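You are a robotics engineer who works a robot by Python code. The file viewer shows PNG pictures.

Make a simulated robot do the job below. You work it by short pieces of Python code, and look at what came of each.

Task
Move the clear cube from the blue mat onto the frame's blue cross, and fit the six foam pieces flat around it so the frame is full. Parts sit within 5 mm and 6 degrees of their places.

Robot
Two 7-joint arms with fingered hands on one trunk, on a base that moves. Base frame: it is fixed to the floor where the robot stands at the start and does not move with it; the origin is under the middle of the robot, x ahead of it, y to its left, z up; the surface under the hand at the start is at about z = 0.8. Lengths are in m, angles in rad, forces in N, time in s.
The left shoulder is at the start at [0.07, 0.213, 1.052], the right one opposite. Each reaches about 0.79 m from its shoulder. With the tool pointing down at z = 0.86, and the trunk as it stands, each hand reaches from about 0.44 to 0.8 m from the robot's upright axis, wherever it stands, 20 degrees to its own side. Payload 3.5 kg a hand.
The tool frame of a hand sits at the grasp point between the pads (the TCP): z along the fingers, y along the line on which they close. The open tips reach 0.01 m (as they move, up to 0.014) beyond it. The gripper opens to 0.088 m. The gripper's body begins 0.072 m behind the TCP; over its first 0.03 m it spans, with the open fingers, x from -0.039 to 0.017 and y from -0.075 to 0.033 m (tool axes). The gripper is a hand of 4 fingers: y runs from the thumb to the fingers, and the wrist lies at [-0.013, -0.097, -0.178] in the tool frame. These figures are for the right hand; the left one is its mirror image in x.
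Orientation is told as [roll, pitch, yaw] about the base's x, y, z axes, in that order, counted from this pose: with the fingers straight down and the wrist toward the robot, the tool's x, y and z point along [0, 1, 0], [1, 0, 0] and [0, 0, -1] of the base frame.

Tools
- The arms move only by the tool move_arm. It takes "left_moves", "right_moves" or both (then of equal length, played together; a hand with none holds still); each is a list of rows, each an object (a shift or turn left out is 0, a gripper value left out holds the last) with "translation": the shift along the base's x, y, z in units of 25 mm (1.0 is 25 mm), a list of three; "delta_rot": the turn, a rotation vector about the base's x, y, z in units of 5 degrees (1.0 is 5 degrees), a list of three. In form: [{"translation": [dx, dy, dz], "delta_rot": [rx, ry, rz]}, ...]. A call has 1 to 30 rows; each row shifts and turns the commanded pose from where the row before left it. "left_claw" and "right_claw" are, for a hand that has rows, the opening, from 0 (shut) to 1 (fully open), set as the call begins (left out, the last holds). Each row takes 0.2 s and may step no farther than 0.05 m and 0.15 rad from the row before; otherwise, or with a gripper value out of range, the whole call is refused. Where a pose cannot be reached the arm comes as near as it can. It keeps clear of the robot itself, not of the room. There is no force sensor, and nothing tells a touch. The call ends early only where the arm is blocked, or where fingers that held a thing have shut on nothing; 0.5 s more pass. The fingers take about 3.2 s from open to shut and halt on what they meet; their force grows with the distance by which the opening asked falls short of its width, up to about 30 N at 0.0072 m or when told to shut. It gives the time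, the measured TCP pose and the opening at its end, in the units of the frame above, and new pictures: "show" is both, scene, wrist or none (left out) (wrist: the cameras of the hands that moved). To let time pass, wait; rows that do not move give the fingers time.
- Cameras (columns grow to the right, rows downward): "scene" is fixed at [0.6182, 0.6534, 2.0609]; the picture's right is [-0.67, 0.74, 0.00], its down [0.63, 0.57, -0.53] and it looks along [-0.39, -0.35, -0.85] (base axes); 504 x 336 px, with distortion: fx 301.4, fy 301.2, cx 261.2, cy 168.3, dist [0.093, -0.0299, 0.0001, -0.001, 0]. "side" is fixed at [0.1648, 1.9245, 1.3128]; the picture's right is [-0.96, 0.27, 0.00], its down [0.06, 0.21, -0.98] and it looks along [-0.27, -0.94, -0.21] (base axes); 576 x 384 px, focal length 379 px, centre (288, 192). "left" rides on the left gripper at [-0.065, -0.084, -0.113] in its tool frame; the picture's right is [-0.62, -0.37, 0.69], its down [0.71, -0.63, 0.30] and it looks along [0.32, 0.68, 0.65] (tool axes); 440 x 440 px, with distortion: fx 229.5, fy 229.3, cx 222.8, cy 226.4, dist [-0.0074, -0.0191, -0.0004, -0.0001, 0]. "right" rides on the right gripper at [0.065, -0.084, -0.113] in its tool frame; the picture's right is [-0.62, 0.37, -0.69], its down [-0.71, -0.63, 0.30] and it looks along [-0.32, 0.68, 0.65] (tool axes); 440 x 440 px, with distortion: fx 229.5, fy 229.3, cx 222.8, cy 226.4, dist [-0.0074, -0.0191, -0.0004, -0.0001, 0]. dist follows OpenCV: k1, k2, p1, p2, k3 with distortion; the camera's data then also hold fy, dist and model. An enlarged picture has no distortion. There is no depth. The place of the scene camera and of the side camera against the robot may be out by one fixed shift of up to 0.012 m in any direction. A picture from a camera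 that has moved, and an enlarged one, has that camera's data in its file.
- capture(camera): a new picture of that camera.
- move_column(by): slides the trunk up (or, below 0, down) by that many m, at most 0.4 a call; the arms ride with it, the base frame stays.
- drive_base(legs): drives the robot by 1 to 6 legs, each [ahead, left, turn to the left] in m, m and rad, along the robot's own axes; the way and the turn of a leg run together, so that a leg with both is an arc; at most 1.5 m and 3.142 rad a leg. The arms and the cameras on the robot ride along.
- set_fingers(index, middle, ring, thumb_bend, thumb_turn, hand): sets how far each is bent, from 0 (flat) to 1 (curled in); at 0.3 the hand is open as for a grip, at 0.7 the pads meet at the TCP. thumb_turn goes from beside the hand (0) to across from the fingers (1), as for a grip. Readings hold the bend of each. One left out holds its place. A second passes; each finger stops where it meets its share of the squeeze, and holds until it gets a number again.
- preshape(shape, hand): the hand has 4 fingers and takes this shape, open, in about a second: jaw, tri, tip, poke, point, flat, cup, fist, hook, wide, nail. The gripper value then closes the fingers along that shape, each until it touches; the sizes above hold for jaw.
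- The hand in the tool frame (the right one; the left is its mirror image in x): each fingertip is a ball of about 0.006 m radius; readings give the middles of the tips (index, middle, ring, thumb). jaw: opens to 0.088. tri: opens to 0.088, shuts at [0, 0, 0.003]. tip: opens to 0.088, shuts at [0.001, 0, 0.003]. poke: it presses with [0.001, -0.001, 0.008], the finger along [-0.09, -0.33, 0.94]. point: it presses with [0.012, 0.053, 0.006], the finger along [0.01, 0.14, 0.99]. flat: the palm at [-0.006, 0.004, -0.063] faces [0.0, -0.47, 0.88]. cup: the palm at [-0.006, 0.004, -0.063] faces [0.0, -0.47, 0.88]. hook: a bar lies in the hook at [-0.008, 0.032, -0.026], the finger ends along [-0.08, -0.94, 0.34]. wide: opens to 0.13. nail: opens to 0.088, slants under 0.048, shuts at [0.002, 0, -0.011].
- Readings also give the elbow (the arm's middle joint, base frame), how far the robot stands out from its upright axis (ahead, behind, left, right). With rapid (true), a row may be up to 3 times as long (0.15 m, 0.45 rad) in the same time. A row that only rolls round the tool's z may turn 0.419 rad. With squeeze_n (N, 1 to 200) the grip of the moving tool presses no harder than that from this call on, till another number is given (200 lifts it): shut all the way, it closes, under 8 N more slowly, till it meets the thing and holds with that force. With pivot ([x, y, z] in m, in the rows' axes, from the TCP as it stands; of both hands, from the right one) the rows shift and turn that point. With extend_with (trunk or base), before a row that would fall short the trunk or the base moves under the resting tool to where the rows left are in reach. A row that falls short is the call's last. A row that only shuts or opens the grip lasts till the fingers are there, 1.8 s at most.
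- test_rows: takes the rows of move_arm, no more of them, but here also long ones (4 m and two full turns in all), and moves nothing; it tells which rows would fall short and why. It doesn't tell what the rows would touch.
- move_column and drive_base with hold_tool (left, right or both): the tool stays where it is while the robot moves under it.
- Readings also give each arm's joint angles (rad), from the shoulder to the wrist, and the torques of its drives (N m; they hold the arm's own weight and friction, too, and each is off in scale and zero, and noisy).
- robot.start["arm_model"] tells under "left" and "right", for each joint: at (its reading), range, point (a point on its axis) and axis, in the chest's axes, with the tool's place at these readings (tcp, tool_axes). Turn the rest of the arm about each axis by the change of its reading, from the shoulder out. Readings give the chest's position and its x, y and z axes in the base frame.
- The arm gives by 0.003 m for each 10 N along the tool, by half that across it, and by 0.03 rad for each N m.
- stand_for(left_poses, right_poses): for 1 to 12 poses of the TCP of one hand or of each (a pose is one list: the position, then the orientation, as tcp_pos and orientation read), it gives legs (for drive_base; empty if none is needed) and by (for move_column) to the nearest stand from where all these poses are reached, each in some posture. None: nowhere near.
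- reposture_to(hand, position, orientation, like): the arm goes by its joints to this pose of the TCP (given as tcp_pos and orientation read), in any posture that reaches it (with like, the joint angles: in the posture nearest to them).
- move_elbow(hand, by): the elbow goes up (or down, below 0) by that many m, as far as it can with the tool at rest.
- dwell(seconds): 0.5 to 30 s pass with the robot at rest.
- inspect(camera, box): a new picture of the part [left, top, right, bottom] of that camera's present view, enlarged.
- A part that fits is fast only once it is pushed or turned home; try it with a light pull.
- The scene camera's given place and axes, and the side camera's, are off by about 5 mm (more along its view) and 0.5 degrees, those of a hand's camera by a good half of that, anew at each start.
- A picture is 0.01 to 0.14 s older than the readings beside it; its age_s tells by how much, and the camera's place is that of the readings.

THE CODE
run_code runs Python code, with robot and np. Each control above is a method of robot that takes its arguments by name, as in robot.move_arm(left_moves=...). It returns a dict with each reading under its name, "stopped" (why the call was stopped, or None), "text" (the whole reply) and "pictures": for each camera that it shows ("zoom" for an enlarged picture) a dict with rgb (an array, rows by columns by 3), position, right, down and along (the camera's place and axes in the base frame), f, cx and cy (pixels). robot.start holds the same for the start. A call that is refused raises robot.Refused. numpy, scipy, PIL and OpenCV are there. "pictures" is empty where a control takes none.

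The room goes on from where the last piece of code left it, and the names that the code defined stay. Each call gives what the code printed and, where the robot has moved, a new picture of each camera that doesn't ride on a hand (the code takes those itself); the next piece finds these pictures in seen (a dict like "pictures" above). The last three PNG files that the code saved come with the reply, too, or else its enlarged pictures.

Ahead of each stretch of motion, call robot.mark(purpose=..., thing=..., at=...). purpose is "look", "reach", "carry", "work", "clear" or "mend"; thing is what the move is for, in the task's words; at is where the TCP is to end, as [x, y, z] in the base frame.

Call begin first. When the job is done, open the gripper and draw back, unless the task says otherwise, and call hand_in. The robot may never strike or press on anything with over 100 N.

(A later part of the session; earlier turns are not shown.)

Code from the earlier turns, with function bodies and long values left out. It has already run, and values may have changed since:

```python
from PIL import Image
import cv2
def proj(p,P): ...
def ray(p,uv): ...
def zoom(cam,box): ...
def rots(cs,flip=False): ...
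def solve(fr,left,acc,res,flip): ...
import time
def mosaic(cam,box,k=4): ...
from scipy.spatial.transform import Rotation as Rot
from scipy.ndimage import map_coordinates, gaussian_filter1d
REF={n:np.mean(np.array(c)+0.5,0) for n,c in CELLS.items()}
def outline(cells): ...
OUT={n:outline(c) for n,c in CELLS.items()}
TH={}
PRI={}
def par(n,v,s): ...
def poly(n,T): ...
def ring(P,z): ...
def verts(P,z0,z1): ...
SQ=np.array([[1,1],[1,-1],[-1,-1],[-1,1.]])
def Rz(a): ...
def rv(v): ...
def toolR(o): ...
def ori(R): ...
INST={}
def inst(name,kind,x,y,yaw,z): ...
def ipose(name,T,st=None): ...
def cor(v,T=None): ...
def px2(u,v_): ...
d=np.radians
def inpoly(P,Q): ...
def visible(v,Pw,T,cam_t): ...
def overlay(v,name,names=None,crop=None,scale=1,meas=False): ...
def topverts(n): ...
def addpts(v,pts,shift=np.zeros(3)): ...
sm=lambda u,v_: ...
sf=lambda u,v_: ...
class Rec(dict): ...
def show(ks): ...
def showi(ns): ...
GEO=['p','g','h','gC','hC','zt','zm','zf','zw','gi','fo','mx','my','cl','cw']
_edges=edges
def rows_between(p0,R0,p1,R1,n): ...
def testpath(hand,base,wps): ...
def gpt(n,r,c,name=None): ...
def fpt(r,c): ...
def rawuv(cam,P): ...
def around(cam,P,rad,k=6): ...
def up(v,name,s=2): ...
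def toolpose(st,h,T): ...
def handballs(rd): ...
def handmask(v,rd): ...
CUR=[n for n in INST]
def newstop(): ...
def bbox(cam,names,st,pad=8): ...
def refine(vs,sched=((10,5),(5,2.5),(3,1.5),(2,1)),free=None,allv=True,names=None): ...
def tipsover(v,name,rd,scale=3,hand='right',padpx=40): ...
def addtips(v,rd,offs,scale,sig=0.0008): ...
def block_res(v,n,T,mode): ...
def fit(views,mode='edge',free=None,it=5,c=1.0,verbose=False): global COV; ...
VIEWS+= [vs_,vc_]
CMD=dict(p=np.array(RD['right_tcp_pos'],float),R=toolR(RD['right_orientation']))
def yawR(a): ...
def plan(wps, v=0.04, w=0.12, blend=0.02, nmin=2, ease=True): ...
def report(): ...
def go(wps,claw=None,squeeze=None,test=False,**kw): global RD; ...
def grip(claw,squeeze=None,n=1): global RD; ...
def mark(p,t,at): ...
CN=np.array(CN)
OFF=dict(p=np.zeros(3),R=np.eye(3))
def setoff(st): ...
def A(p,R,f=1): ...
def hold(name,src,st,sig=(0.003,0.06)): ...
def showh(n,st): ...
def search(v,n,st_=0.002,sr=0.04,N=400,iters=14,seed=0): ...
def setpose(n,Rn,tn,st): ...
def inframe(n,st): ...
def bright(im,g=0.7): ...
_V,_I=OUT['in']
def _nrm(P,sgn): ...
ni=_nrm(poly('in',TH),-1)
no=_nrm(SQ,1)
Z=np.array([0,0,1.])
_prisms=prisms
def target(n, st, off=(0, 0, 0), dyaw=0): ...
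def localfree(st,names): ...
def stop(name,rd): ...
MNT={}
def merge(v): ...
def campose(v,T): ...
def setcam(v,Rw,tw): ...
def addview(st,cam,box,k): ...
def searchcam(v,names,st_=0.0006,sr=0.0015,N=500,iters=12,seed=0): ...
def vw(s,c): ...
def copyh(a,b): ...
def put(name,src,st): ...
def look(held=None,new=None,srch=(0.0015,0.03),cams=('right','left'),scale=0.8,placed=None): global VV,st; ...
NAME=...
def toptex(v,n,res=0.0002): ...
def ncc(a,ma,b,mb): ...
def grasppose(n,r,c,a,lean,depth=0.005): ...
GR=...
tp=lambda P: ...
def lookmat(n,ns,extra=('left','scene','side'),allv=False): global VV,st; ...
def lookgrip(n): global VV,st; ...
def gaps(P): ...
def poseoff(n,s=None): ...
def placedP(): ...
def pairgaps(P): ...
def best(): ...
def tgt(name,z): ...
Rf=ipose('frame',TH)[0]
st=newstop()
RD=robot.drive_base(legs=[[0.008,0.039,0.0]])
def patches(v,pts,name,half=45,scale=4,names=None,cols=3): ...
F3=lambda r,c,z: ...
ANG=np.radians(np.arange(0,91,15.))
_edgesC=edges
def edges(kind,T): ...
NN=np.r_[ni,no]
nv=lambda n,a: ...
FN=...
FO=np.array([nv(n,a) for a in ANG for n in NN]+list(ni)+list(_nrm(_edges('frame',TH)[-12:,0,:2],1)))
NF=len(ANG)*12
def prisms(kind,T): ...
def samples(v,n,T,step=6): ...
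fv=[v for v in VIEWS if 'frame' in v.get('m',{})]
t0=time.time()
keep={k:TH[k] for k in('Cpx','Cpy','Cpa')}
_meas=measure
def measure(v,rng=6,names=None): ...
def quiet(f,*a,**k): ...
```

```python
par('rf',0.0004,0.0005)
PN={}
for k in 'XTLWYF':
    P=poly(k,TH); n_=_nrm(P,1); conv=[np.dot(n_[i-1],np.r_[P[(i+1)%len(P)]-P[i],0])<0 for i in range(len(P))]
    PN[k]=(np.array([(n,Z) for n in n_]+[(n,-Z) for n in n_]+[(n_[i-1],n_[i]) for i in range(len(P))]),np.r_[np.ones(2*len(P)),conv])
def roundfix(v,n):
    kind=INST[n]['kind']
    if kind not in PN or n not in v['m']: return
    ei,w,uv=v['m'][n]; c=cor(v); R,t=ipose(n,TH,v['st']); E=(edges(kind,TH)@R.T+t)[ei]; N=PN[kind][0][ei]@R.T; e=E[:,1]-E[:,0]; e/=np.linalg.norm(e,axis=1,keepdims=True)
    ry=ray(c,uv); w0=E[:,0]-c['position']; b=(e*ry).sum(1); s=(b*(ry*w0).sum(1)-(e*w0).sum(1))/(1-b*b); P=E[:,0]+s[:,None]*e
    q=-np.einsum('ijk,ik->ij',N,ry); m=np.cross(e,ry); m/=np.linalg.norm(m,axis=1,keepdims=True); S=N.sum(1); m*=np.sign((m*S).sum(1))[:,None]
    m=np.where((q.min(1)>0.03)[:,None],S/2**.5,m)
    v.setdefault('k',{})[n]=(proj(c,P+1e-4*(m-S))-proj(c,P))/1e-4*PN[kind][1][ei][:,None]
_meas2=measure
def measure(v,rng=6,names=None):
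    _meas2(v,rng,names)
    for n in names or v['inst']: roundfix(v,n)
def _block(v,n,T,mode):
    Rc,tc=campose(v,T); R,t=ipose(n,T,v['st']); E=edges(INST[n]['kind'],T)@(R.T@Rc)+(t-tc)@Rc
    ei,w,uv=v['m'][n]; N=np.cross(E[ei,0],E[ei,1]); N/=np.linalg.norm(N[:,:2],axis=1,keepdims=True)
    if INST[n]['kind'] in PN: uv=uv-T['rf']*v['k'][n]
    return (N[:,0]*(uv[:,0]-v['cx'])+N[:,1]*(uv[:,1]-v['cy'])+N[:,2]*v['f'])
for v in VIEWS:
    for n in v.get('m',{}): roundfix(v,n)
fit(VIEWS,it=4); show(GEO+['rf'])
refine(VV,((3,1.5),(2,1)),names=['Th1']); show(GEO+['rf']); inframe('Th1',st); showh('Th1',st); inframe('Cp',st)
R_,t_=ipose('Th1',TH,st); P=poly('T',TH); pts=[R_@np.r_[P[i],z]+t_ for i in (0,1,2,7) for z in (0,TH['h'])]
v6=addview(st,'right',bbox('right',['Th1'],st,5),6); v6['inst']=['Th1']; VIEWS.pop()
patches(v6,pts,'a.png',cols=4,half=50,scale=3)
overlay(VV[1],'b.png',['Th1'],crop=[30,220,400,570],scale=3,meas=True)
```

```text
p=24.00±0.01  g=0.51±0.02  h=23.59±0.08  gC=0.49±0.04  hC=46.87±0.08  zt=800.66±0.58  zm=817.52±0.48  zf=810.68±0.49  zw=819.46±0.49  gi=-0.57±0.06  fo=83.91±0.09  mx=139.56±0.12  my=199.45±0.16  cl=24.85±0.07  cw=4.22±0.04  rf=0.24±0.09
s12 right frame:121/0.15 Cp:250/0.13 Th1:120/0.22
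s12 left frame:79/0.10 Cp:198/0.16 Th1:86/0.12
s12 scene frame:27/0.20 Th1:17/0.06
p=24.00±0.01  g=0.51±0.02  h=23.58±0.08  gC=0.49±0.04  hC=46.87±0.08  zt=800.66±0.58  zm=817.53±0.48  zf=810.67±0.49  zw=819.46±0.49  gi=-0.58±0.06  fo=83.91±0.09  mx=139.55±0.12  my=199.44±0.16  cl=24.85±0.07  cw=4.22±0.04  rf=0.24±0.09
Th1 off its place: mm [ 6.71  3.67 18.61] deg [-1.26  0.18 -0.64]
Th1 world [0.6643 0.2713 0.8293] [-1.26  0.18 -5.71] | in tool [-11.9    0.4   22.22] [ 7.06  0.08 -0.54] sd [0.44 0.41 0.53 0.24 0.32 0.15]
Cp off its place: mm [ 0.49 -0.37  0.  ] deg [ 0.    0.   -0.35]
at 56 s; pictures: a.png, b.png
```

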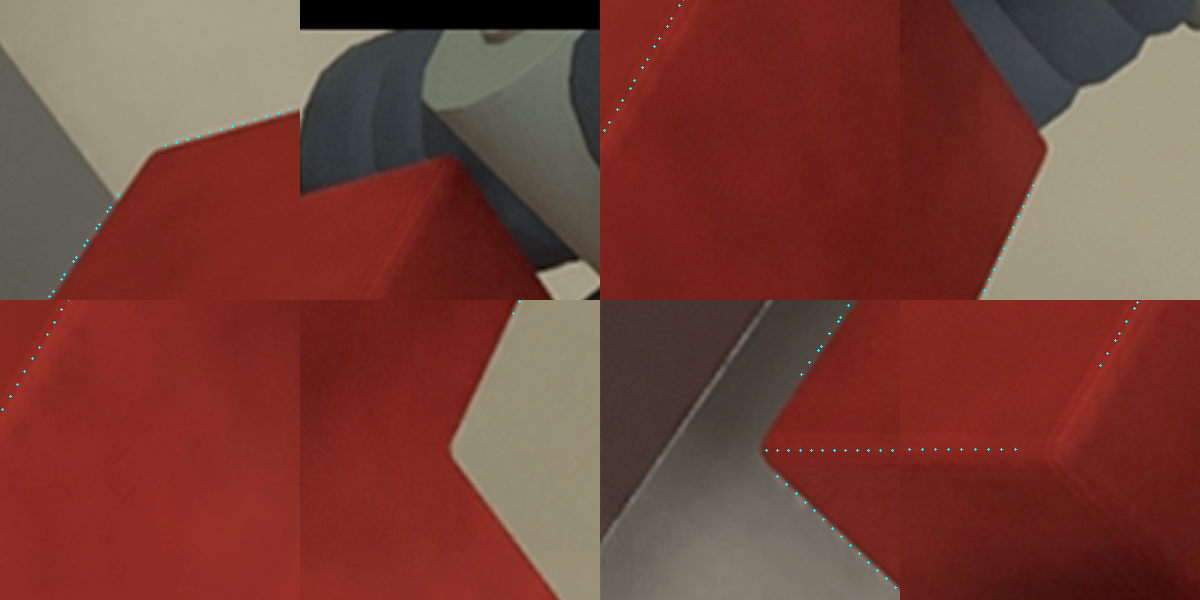

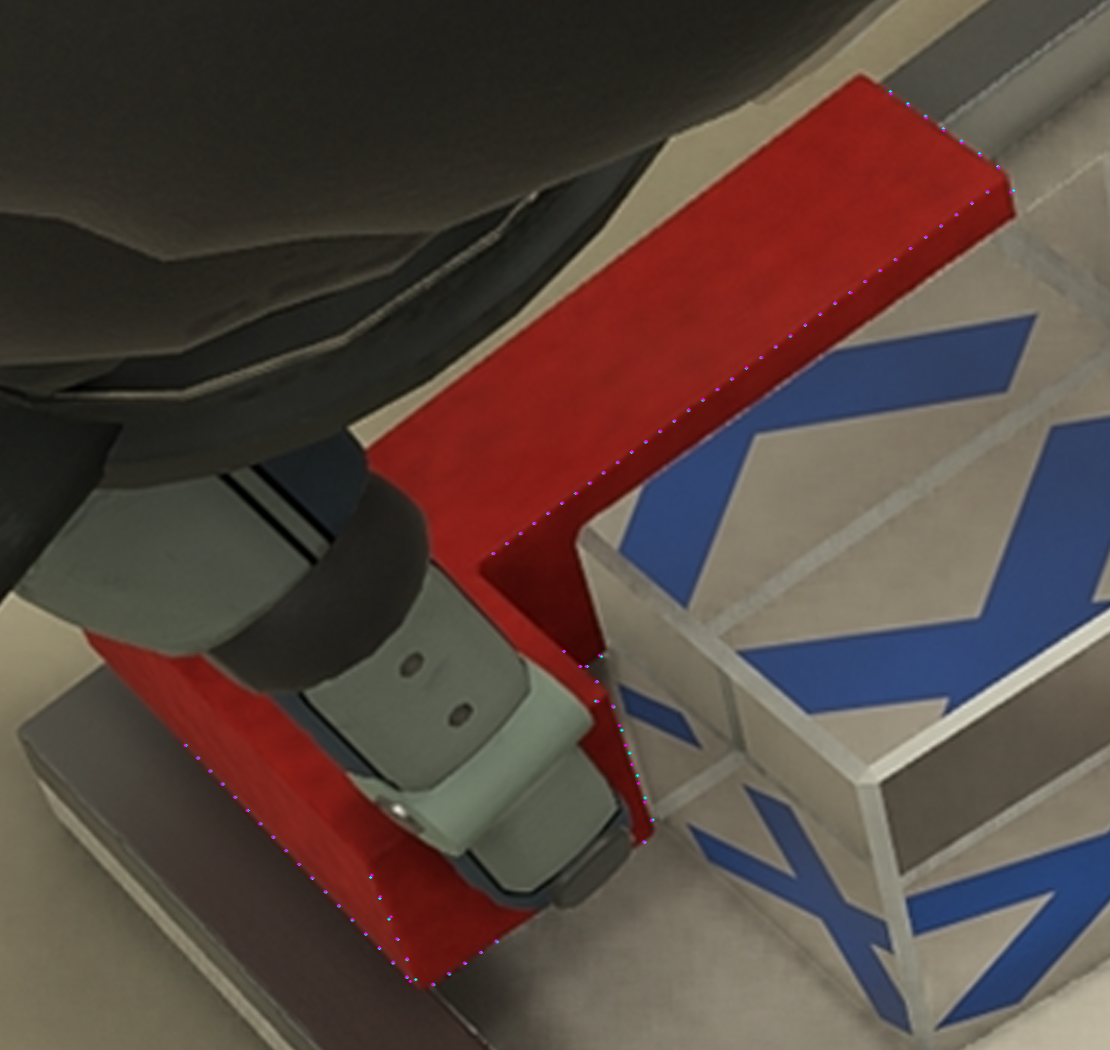

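```python
HUE={'T':(1,7,130),'X':(172,7,70),'L':(14,5,150),'Y':(24,5,160),'F':(66,14,100),'W':(144,14,70)}
def colmask(v,k):
    if 'hsv' not in v: v['hsv']=cv2.cvtColor(v['rgb'],cv2.COLOR_RGB2HSV)
    h,s=v['hsv'][...,0].astype(int),v['hsv'][...,1]; h0,dh,s0=HUE[k]
    return (np.abs((h-h0+90)%180-90)<=dh)&(s>=s0)&(v['hsv'][...,2]>20)
_samples3=samples
def samples(v,n,T,step=6):
    k=INST[n]['kind']
    if k in HUE and 'mask' in v:
        if k not in v.setdefault('cm',{}): v['cm'][k]=v['mask']&~(cv2.dilate(cv2.erode(colmask(v,k).astype(np.uint8),np.ones((3,3))),np.ones((9,9)))>0)
        if 'ok' not in v: v['ok']=cv2.erode(v['valid'].astype(np.uint8),np.ones((15,15),np.uint8))>0
        return _samples3({**v,'mask':v['cm'][k]},n,T,step)
    return _samples3(v,n,T,step)
_roundfix=roundfix
def roundfix(v,n):
    _roundfix(v,n); kind=INST[n]['kind']
    if kind not in PN or n not in v['m']: return
    ei,w,uv=v['m'][n]; c=cor(v); R,t=ipose(n,TH,v['st']); q=-np.einsum('ijk,ik->ij',PN[kind][0][ei]@R.T,ray(c,uv))
    px=0.00025*v['f']/np.linalg.norm(t-c['position'])
    v['m'][n]=(ei,w*np.where(q.min(1)>0.03,1/(1+px**2*2),1),uv)
refine(VV[:1],((3,1.5),(2,1)),free=localfree(st,['Th1']),allv=False,names=['Th1']); inframe('Th1',st)
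refine(VV,((3,1.5),(2,1)),free=localfree(st,['Th1']),allv=False,names=['Th1']); inframe('Th1',st); showh('Th1',st)
def look(held=None,new=None,srch=None,cams=('right','left','scene','side'),scale=0.8,placed=None,pics=2):
    global st,VV
    prev=[v for v in VIEWS if v['cam']=='left'][-1]
    st=newstop()
    if held: hold(new,held,st); copyh(held,new)
    if placed: new=placed
    ns=[n for n in CUR if n=='frame' or INST[n].get('z')=='zf' or n==new]; fixed=[n for n in ns if n!=new]
    VV=[]
    for cam in cams:
        b=bbox(cam,ns,st,4)
        if cam=='right': b=[max(b[0],0),max(b[1],0),min(b[2],350),min(b[3],440)]
        v=addview(st,cam,b,{'right':3.5,'left':5}.get(cam,6)); v['inst']=list(ns); VV.append(v)
        if cam=='left': setcam(v,*campose(prev,TH)); searchcam(v,fixed,0.0003,0.001)
        if cam=='right':
            p0=campose(v,TH); out=[]
            for seed in range(3): setcam(v,*p0); out.append((searchcam(v,fixed,seed=seed),campose(v,TH)))
            setcam(v,*max(out,key=lambda o:o[0])[1])
    quiet(refine,VV,((3,1.5),(2,1)),free=localfree(st,[]),allv=False,names=fixed)
    if new:
        if srch: print('score',round(search(VV[0],new,*srch),2))
        fr=localfree(st,[new])
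        quiet(refine,VV[:1],((6,3),(3,1.5),(2,1)),free=fr,allv=False,names=[new]); print('mono',end=' '); inframe(new,st)
        refine(VV,((3,2),(2.5,1.5),(2,1)),free=fr,allv=False)
        if held: showh(new,st)
        inframe(new,st); print(pairgaps({**placedP(),INST[new]['kind']:poseoff(new,st)}))
    setoff(st); print('OFF',np.round(OFF['p']*1000,2),np.round(Rot.from_matrix(OFF['R']).as_rotvec(degrees=True),2))
    for v,f in zip(VV[:pics],'abc'): overlay(v,f+'.png',scale=scale if v['cam'] in('left','right') else 1.6)
BP=best(); setoff(st)
go([A(*tgt('Th1',0.0105),0.12)])
look('Th1','Th2')
```

```text
s12 right frame:121/0.14 Cp:250/0.15 Th1:176/0.22
Th1 off its place: mm [ 6.92  3.46 18.41] deg [-1.17 -0.17 -0.47]
s12 right frame:121/0.18 Cp:250/0.14 Th1:171/0.24
s12 left frame:79/0.09 Cp:198/0.18 Th1:153/0.10
s12 scene frame:27/0.20 Th1:45/0.16
Th1 off its place: mm [ 6.77  3.72 18.64] deg [-1.15 -0.03 -0.55]
Th1 world [0.6644 0.2713 0.8293] [-1.15 -0.03 -5.63] | in tool [-11.87   0.46  22.21] [ 7.16 -0.14 -0.48] sd [0.11 0.14 0.16 0.21 0.2  0.12]
{'C': [0.49, -0.37, -0.35], 'T': [0.29, -0.02, 0.08], 'Y': [0.18, -0.11, -0.07], 'F': [0.07, -0.23, -0.04], 'L': [-0.08, -0.14, -0.07], 'W': [0.08, 0.01, -0.11], 'X': [0.06, -0.12, -0.22]}
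{'TY': 0.83, '#T': 0.86, 'CT': 0.66, 'TW': 1.11, '#Y': 0.91, 'FY': 1.06, '#F': 0.9, 'FL': 0.95, 'FX': 0.96, '#L': 0.94, 'CW': 1.21, '#W': 1.08, 'WX': 1.06, 'LX': 0.98, '#X': 1.17, 'CF': 0.72, 'CX': 0.89}
t 57.0 stopped None tcp [0.6581, 0.2825, 0.841] [-6.93  0.23 -4.64] err mm [-1.9 -4.4  1.2] deg [ 0.55 -0.06 -0.49] w 0.0737
  tips [[0.0072, 0.0442, 0.0046], [-0.0066, 0.0402, 0.0032], [-0.0207, -0.0055, -0.0539], [-0.0001, -0.0403, 0.0034]] q [1.927, -0.281, 0.503, 1.133, 0.831, -0.143, 0.185] tq [19.67, 1.46, 1.89, -3.64, 0.26, 0.55, 0.07] chest z 1.1216
mono Th2 off its place: mm [ 0.7  -0.37  9.68] deg [ 0.09 -0.07 -0.  ]
s13 right Th2:181/0.25 Cp:291/0.15 frame:106/0.09
s13 left Th2:98/0.22 Cp:166/0.16 frame:47/0.12
s13 scene Th2:43/0.19 frame:27/0.24
s13 side Th2:62/0.30 Cp:38/0.12 frame:92/0.10
Th2 world [0.6578 0.268  0.8206] [ 0.12  0.04 -5.12] | in tool [-11.85   0.42  22.16] [ 7.13 -0.15 -0.5 ] sd [0.11 0.13 0.15 0.21 0.19 0.11]
Th2 off its place: mm [ 0.54 -0.12  9.91] deg [ 0.12  0.04 -0.05]
{'#T': 0.59, 'CT': 0.91}
OFF [ 1.37  4.46 -1.35] [-0.47  0.03  0.5 ]
at 57 s; pictures: scene, side, a.png, b.png
```

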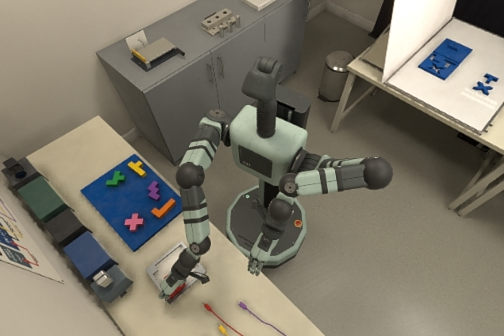

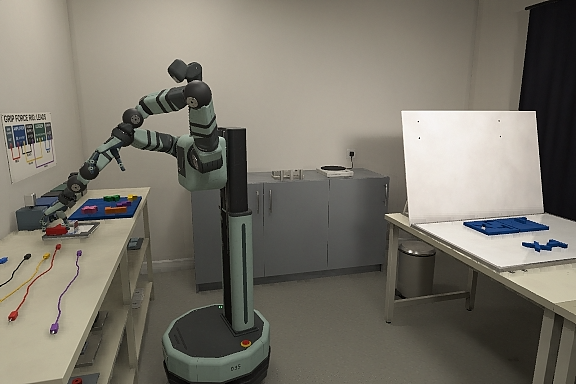

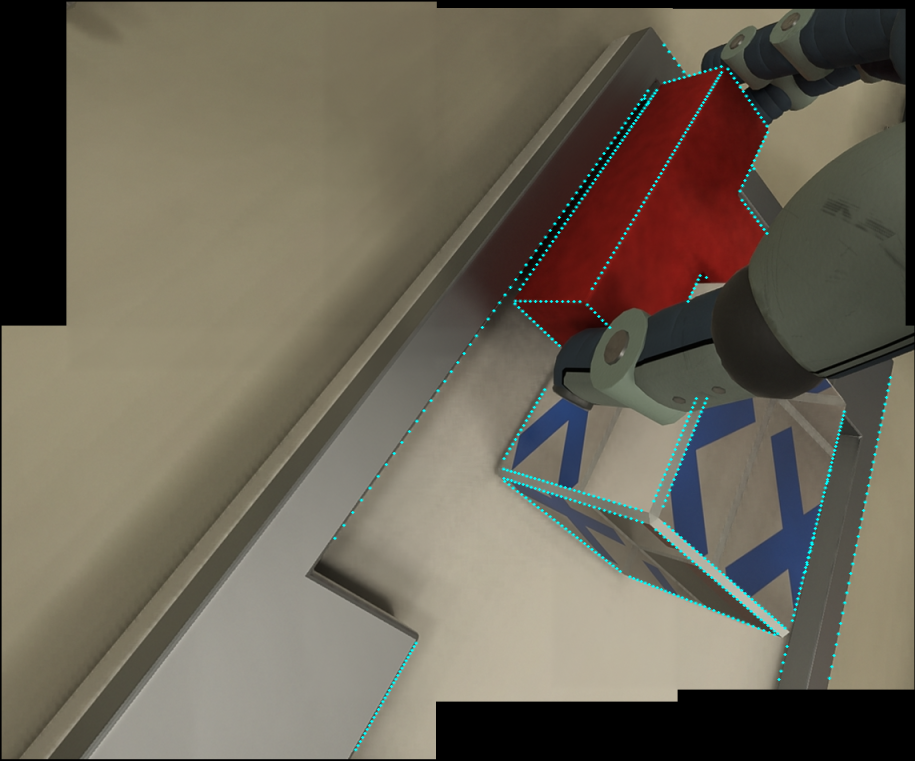

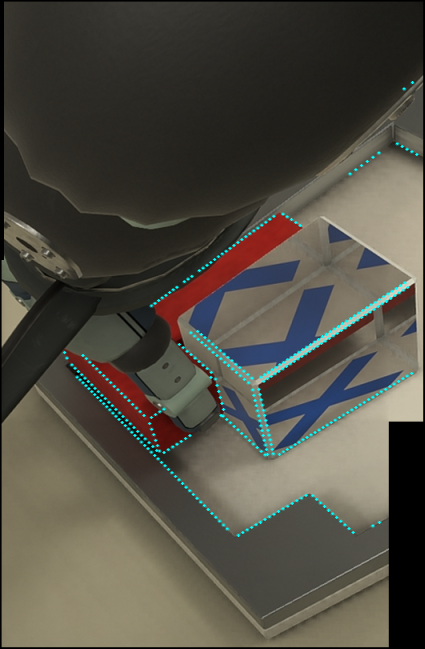

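```python
go([A(*tgt('Th2',0.0003),0.1)])
look('Th2','Th3',pics=0)
e,a=inframe('Th3',st)
if abs(e[2])<0.0012 and np.abs(a).max()<1.5:
    mark('clear',NAME['T'],CMD['p']+[0,0,0.06]); grip(0.97)
    put('Tp','Th3',st); look(placed='Tp')
```

```text
t 58.5 stopped None tcp [0.6588, 0.2826, 0.8316] [-6.93  0.23 -4.64] err mm [-1.  -4.5  1.5] deg [ 0.67 -0.03 -0.62] w 0.0737
  tips [[0.0072, 0.0442, 0.0046], [-0.0066, 0.0402, 0.0032], [-0.0207, -0.0055, -0.0539], [-0.0001, -0.0403, 0.0034]] q [1.902, -0.286, 0.494, 1.119, 0.824, -0.134, 0.187] tq [18.65, 0.5, 1.56, -3.98, 0.38, 0.39, 0.01] chest z 1.1216
mono Th3 off its place: mm [ 0.66 -0.69 -0.15] deg [ 0.01 -0.03  0.02]
s14 right Th3:123/0.33 Cp:315/0.14 frame:84/0.06
s14 left Th3:63/0.28 Cp:161/0.15 frame:43/0.10
s14 scene Th3:25/0.52 frame:24/0.27
s14 side Th3:39/0.31 Cp:38/0.09 frame:71/0.09
Th3 world [0.6578 0.2677 0.8107] [ 0.11  0.02 -5.1 ] | in tool [-11.84   0.42  22.17] [ 7.13 -0.2  -0.51] sd [0.13 0.13 0.15 0.22 0.19 0.13]
Th3 off its place: mm [ 0.49 -0.43  0.02] deg [ 0.11  0.02 -0.03]
{'#T': 0.64, 'CT': 0.86}
OFF [ 1.16  4.95 -1.11] [-0.59 -0.03  0.6 ]
Th3 off its place: mm [ 0.49 -0.43  0.02] deg [ 0.11  0.02 -0.03]
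t 60.3 stopped None tcp [0.6585, 0.2828, 0.8316] [-7.05  0.23 -4.64] err mm [-1.3 -4.3  1.5] deg [ 0.55 -0.02 -0.62] w 0.0807
  tips [[0.0072, 0.0478, 0.003], [-0.0077, 0.0487, 0.004], [-0.0218, -0.0055, -0.0474], [0.0001, -0.0493, 0.0008]] q [1.901, -0.288, 0.494, 1.117, 0.824, -0.134, 0.187] tq [19.09, 1.13, 1.71, -3.64, 0.31, 0.48, 0.04] chest z 1.1216
mono Tp off its place: mm [-0.4  -0.56  0.  ] deg [0.   0.   1.07]
s15 right Tp:137/0.40 Cp:295/0.61 frame:77/0.06
s15 left Tp:74/0.30 Cp:161/0.42 frame:43/0.54
s15 scene Tp:26/0.50 frame:25/0.28
s15 side Tp:45/0.35 Cp:37/0.54 frame:71/0.09
Tp off its place: mm [-0.59 -0.5   0.  ] deg [0.   0.   1.15]
{'#T': 0.93, 'CT': -0.26}
OFF [ 0.75  4.44 -1.08] [-0.54 -0.07  0.63]
at 60 s; pictures: scene, side, a.png, b.png
```

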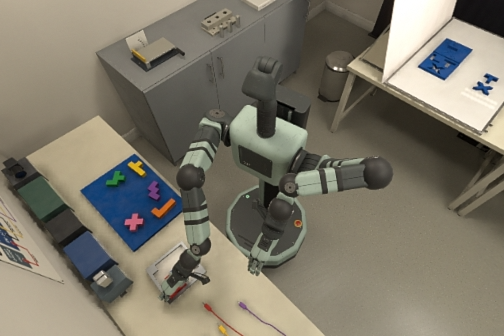

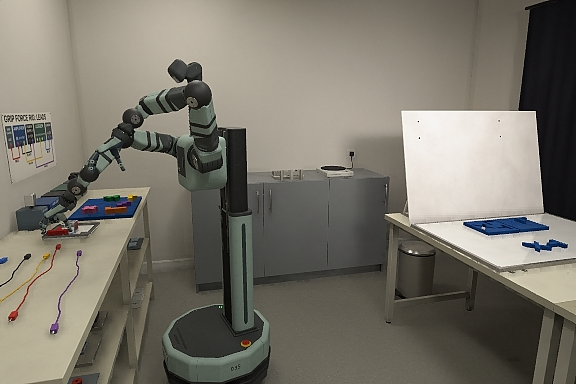

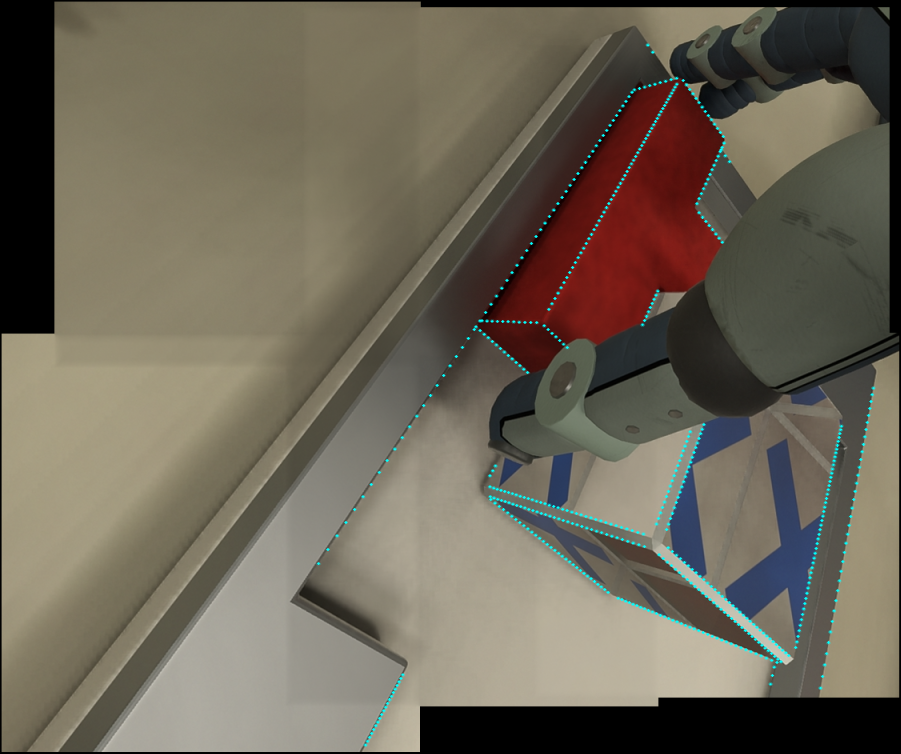

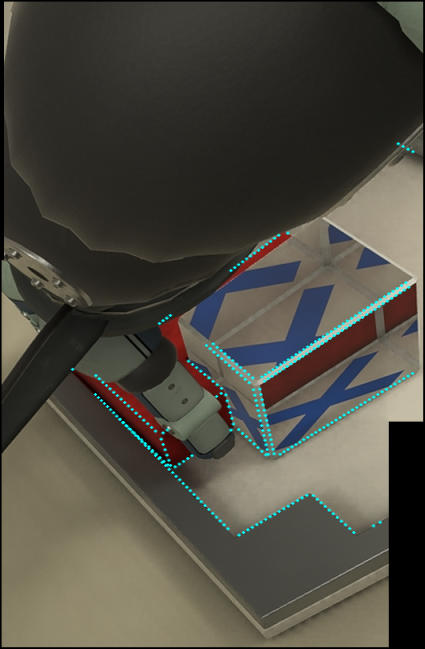

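```python
def renew(old,new,views=()):
    inst(new,INST[old]['kind'],TH[old+'x'],TH[old+'y'],TH[old+'a'],INST[old]['z']); CUR[CUR.index(old)]=new
    for v in views:
        if old in v['inst']: v['inst'][v['inst'].index(old)]=new; v['m'].pop(old,None)
renew('Cp','Cq',VV); refine(VV,((4,2),(3,1.5),(2,1)),free=localfree(st,['Cq','Tp']),allv=False); inframe('Cq',st); inframe('Tp',st)
pg,Rg=grasppose('Y',*GR['Y'],depth=0.0055)
mark('reach',NAME['Y'],pg)
OFF['p']=np.array([0.001,0.003,-0.002]); OFF['R']=np.eye(3)
go([(CMD['p']+[0,0,0.06],CMD['R'],0.4),(CMD['p']+[-0.04,-0.11,0.075],CMD['R']),A(pg+[0,0,0.055],Rg),A(pg+[0,0,0.02],Rg,0.4)],blend=0.02)
lookmat('Y',['Y0','F0'],allv=True); BP=best()
```

```text
s15 right Tp:138/0.35 Cq:296/0.12 frame:79/0.10
s15 left Tp:75/0.30 Cq:164/0.14 frame:43/0.08
s15 scene Tp:26/0.45 frame:25/0.28
s15 side Tp:44/0.29 Cq:36/0.13 frame:71/0.09
Cq off its place: mm [ 0.07 -0.36  0.  ] deg [0.   0.   0.04]
Tp off its place: mm [-0.86 -0.53  0.  ] deg [0.   0.   1.15]
t 66.4 stopped None tcp [0.436, -0.2756, 0.8577] [8.59 0.   4.18] err mm [-0.7 -4.   1.1] deg [ 0.59  0.04 -0.11] w 0.0819
  tips [[0.0072, 0.0478, 0.003], [-0.0077, 0.0487, 0.004], [-0.0218, -0.0055, -0.0474], [0.0005, -0.0489, 0.0027]] q [2.641, 0.834, -1.255, 1.841, -0.918, -0.138, -0.895] tq [4.93, -11.75, -0.91, -1.91, -0.72, 0.28, 0.01] chest z 1.1225
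score 0.75
s16 right Y0:252/0.40 F0:117/0.17 mat:13/0.31
s16 left Tp:149/0.13 Cq:183/0.15 frame:139/0.14
s16 scene Tp:58/0.13 Cq:26/0.26 frame:29/0.09
s16 side Tp:45/0.13 Cq:56/0.12 frame:75/0.09
Tp off its place: mm [-0.88 -0.54  0.  ] deg [0.   0.   1.17]
Cq off its place: mm [ 0.06 -0.35  0.  ] deg [0.   0.   0.05]
hand from grasp pose mm [ 0.63 -1.03 18.58] deg [ 0.56  0.02 -0.14] OFF [ 0.3   3.98 -0.58]
{'T': [-0.88, -0.54, 1.17], 'C': [0.06, -0.35, 0.05], 'Y': [-0.01, -0.25, 0.33], 'F': [0.04, -0.25, 0.02], 'L': [-0.07, -0.2, 0.0], 'W': [-0.42, -0.1, 0.54], 'X': [-0.04, -0.25, 0.0]}
{'TY': 0.65, '#T': 0.97, 'CT': 0.05, 'TW': 0.31, '#Y': 0.86, 'FY': 0.82, '#F': 0.9, 'FL': 0.94, 'FX': 1.01, '#L': 0.95, 'CW': 1.33, '#W': 0.44, 'WX': 0.86, 'LX': 0.96, '#X': 1.11, 'CF': 0.9, 'CX': 0.87}
at 66 s; pictures: scene, side, a.png
```

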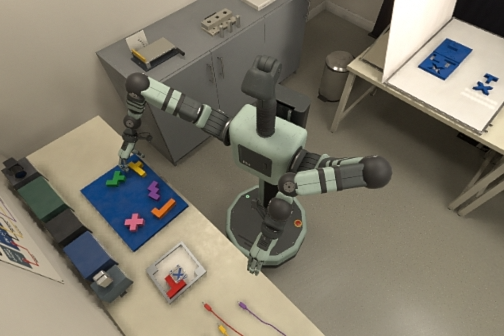

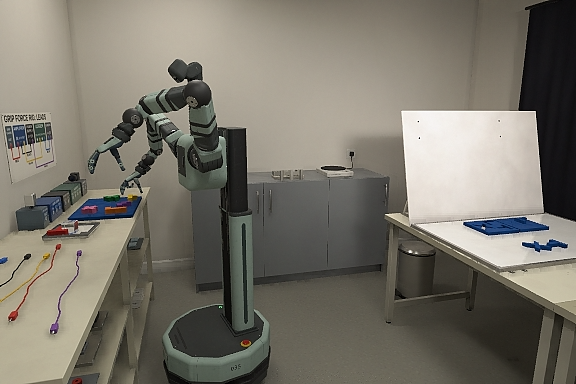

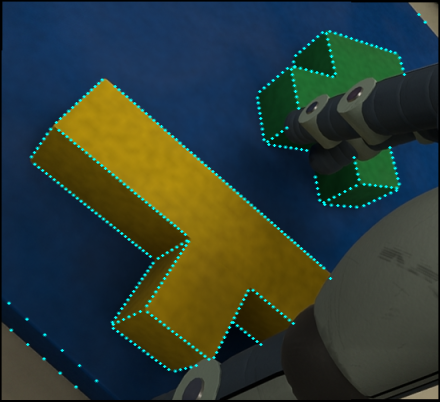

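```python
go([A(pg,Rg,0.2)],claw=0.65,squeeze=10)
grip(0,squeeze=3)
lookgrip('Y'); up(around('side',np.array(RD['right_tcp_pos']),20),'b.png')
```

```text
t 67.7 stopped None tcp [0.4359, -0.2746, 0.8392] [7.96 0.34 4.07] err mm [-0.1 -4.   1.2] deg [ 0.5   0.36 -0.37] w 0.0578
  tips [[0.0066, 0.0361, 0.0047], [-0.0069, 0.0348, 0.0033], [-0.0218, -0.0055, -0.0474], [0.0006, -0.033, 0.0031]] q [2.608, 0.873, -1.215, 1.836, -0.894, -0.099, -0.925] tq [5.14, -11.0, -0.8, -2.19, -0.8, 0.2, 0.05] chest z 1.1225
t 69.2 stopped None tcp [0.436, -0.2746, 0.8394] [7.96 0.34 4.07] err mm [ 0.  -4.   1.4] deg [ 0.5   0.36 -0.37] w 0.0431
  tips [[0.0068, 0.0263, 0.003], [-0.0071, 0.0268, 0.0022], [-0.0217, -0.006, -0.0489], [-0.0004, -0.0302, 0.0016]] q [2.608, 0.873, -1.215, 1.836, -0.894, -0.099, -0.925] tq [5.47, -11.12, -0.99, -1.95, -0.81, 0.2, 0.04] chest z 1.1225
score 0.83
s17 right Yg:258/0.27 F0:117/0.29
Yg world [ 0.4404 -0.2624  0.8186] [0.72 1.26 3.9 ] | in tool [ 8.5   5.5  21.96] [-7.25  0.92 -0.28] sd [0.1  0.13 0.21 0.36 0.38 0.25]
at 69 s; pictures: scene, side, a.png, b.png
```

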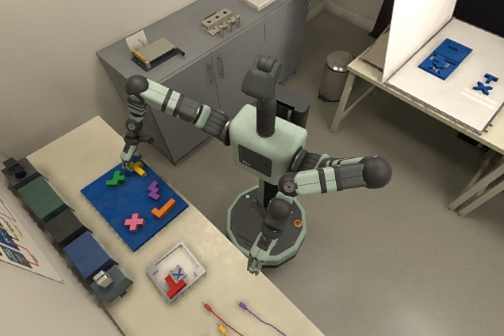

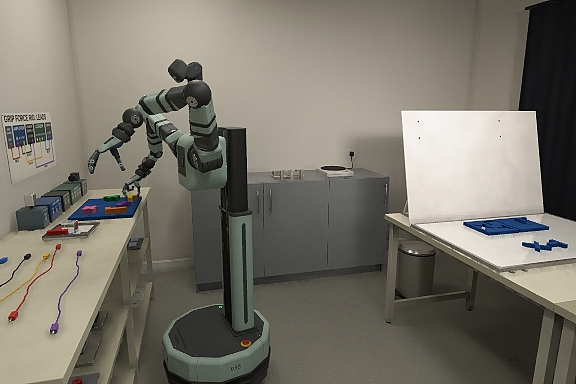

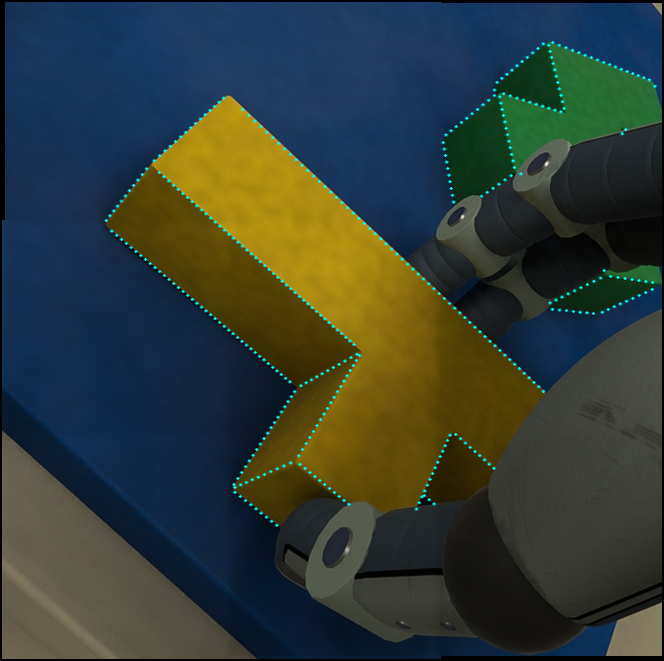

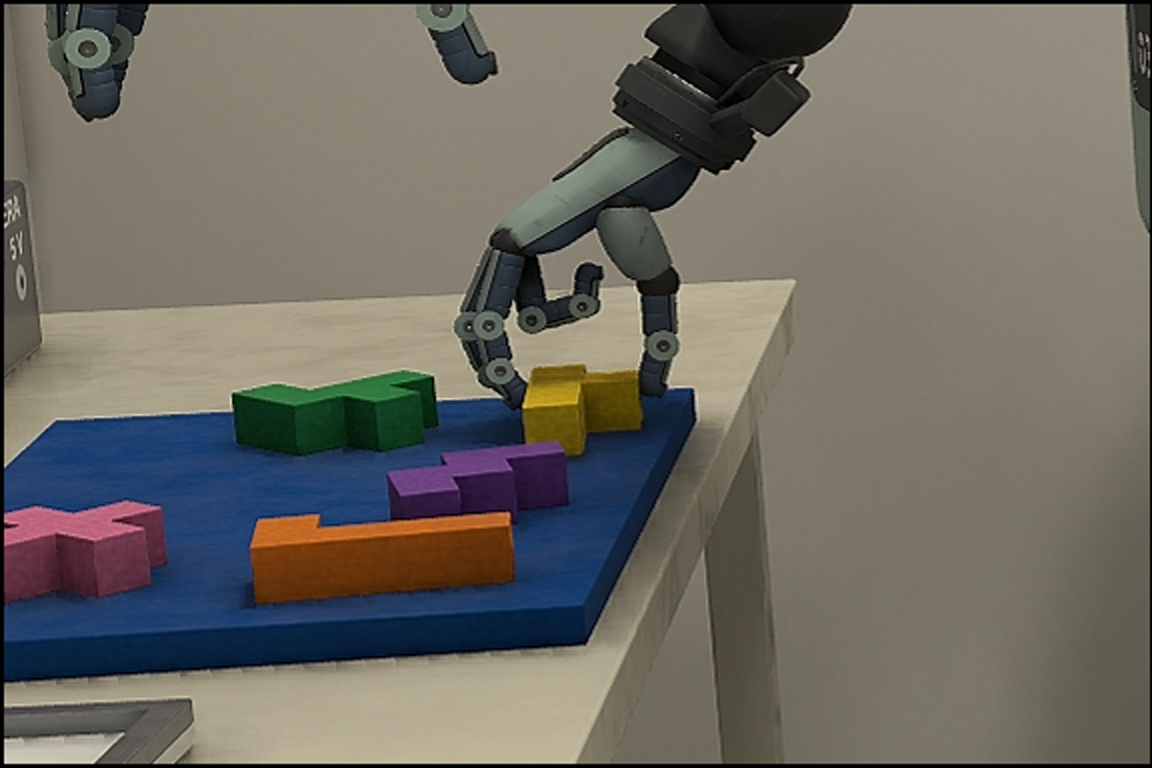

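```python
p,R=tgt('Yg',0); mark('carry',NAME['Y'],p)
OFF['p']=np.array([0.0013,0.0043,-0.0013]); OFF['R']=rv(d([-0.5,0,0.5])); away=Rf@[0.006,-0.006,0]
go([(CMD['p']+[0,0,0.055],CMD['R'],0.5),A(p+away+[0,0,0.066],R),A(p+away+[0,0,0.018],R,0.3)],blend=0.02)
look('Yg','Yh1',srch=(0.0007,0.03))
```

```text
t 75.0 stopped None tcp [0.6722, 0.2021, 0.8484] [ 7.05 -1.2  -4.58] err mm [ 0.  -3.4  0.3] deg [ 0.28 -0.24 -0.48] w 0.0436
  tips [[0.0068, 0.0263, 0.003], [-0.0065, 0.0259, 0.0031], [-0.0207, -0.0059, -0.0496], [-0.0004, -0.0302, 0.0016]] q [2.143, -0.187, 0.093, 1.566, 0.192, 0.077, 0.496] tq [17.85, 0.95, -0.74, -3.55, 0.17, 0.61, 0.01] chest z 1.122
score 0.72
mono Yh1 off its place: mm [ 6.55 -6.09 17.11] deg [-2.5  -0.37 -0.14]
s18 right Tp:216/0.38 Yh1:248/0.23 Cq:454/0.10 frame:65/0.20
s18 left Tp:149/0.22 Yh1:170/0.38 Cq:177/0.16 frame:40/0.23
s18 scene Tp:58/0.05 Yh1:75/0.13 Cq:26/0.30 frame:5/0.11
s18 side Tp:43/0.11 Yh1:44/0.30 Cq:50/0.10 frame:66/0.08
Yh1 world [0.6784 0.2121 0.8282] [-2.27 -1.53 -5.16] | in tool [ 7.59  5.47 22.09] [-9.28 -0.46 -0.47] sd [0.06 0.1  0.13 0.17 0.27 0.14]
Yh1 off its place: mm [ 6.76 -6.   17.46] deg [-2.27 -1.53 -0.05]
{'TY': 6.19, '#T': 0.97, 'CT': 0.05, '#Y': -5.65}
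OFF [ 0.49  3.14 -1.03] [-0.23  0.16  0.54]
at 75 s; pictures: scene, side, a.png, b.png
```

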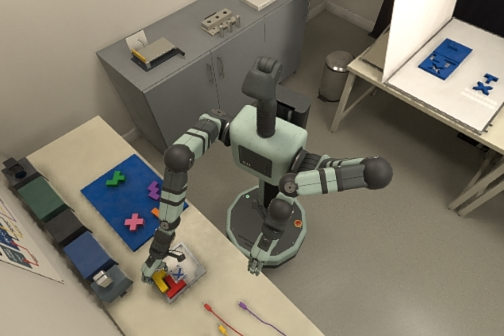

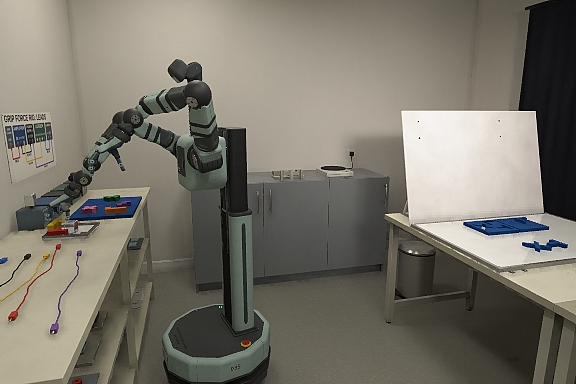

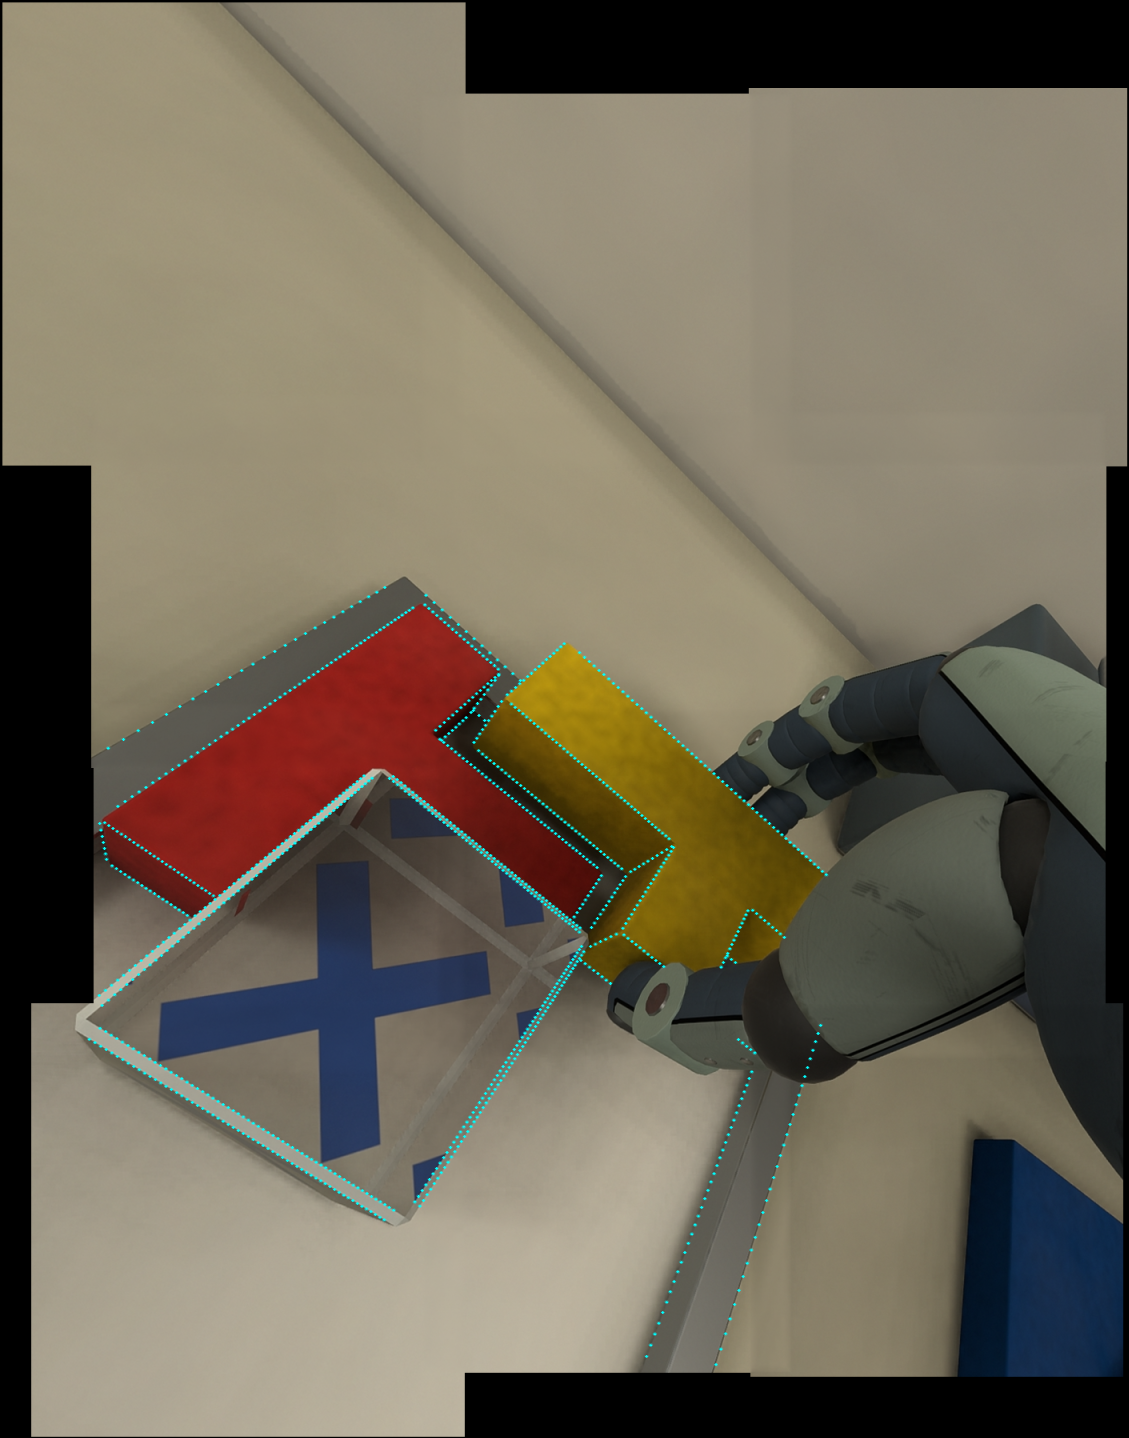

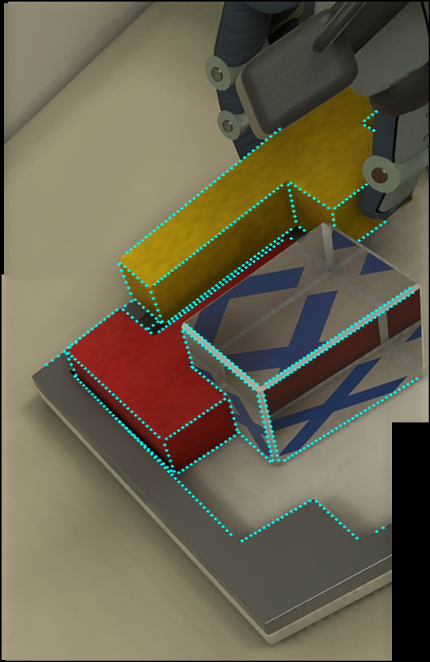

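```python
for k in 'XTLWYF': par('dh'+k,0,0.0004); par('dg'+k,0,0.0001)
_edgesF=edges
def edges(kind,T):
    if kind not in PN: return _edgesF(kind,T)
    V,I=OUT[kind]; P=-((V-REF[kind])*T['p']+I*(T['g']+T['dg'+kind])); h=T['h']+T['dh'+kind]
    return np.concatenate([ring(P,h),ring(P,0),verts(P,0,h)])
fit(VIEWS,it=4); refine(VV,((2.5,1),)); show(['h','g','rf']+['dh'+k for k in 'XTLWYF']+['dg'+k for k in 'XTLWYF']); inframe('Yh1',st); setoff(st); BP=best()
go([A(*tgt('Yh1',0.011),0.12)])
look('Yh1','Yh2',pics=1,scale=0.6)
```

```text
s18 right Tp:221/0.22 Yh1:249/0.23 Cq:454/0.10 frame:68/0.17
s18 left Tp:150/0.20 Yh1:172/0.37 Cq:180/0.15 frame:40/0.22
s18 scene Tp:55/0.08 Yh1:71/0.13 Cq:27/0.26 frame:5/0.15
s18 side Tp:43/0.10 Yh1:44/0.29 Cq:51/0.10 frame:69/0.08
h=23.66±0.18  g=0.51±0.05  rf=0.25±0.09  dhX=-0.06±0.18  dhT=-0.08±0.18  dhL=0.04±0.21  dhW=0.07±0.22  dhY=0.12±0.19  dhF=-0.10±0.18  dgX=-0.03±0.05  dgT=0.02±0.04  dgL=-0.02±0.05  dgW=0.00±0.05  dgY=0.01±0.05  dgF=0.01±0.05
Yh1 off its place: mm [ 6.83 -6.06 17.29] deg [-2.32 -1.53 -0.02]
{'T': [-0.85, -0.59, 1.22], 'C': [0.1, -0.41, 0.04], 'Y': [0.01, -0.28, 0.34], 'F': [0.04, -0.28, 0.02], 'L': [-0.07, -0.21, -0.0], 'W': [-0.42, -0.11, 0.55], 'X': [-0.03, -0.27, -0.02]}
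{'TY': 0.62, '#T': 0.98, 'CT': 0.02, 'TW': 0.3, '#Y': 0.83, 'FY': 0.82, '#F': 0.88, 'FL': 0.92, 'FX': 1.0, '#L': 0.94, 'CW': 1.36, '#W': 0.44, 'WX': 0.85, 'LX': 0.94, '#X': 1.12, 'CF': 0.87, 'CX': 0.84}
t 76.0 stopped None tcp [0.6656, 0.2071, 0.8426] [ 9.    0.57 -4.13] err mm [-0.9 -3.8  1.1] deg [-0.08  0.05 -0.39] w 0.0436
  tips [[0.0068, 0.0263, 0.003], [-0.0065, 0.0259, 0.0031], [-0.0207, -0.0059, -0.0496], [-0.0004, -0.0302, 0.0016]] q [2.131, -0.166, 0.101, 1.571, 0.161, 0.086, 0.492] tq [18.15, 0.56, -0.27, -3.22, 0.23, 0.62, 0.06] chest z 1.122
mono Yh2 off its place: mm [-0.27 -0.55 10.54] deg [-0.2   0.21  0.26]
s19 right Tp:198/0.37 Yh2:175/0.11 Cq:450/0.11 frame:73/0.13
s19 left Tp:150/0.16 Yh2:124/0.14 Cq:175/0.12 frame:38/0.30
s19 scene Tp:54/0.21 Yh2:63/0.18 Cq:26/0.23 frame:5/0.19
s19 side Tp:43/0.12 Yh2:32/0.19 Cq:42/0.10 frame:67/0.07
Yh2 world [0.6718 0.2183 0.8211] [-0.04  0.12 -4.71] | in tool [ 7.72  5.37 22.31] [-9.12 -0.48 -0.45] sd [0.08 0.12 0.13 0.2  0.27 0.16]
Yh2 off its place: mm [-0.24 -0.51 10.51] deg [-0.04  0.12  0.4 ]
{'TY': 0.63, '#T': 0.98, 'CT': 0.02, '#Y': 0.59}
OFF [ 0.63  3.42 -0.48] [-0.01  0.    0.46]
at 76 s; pictures: scene, side, a.png
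```

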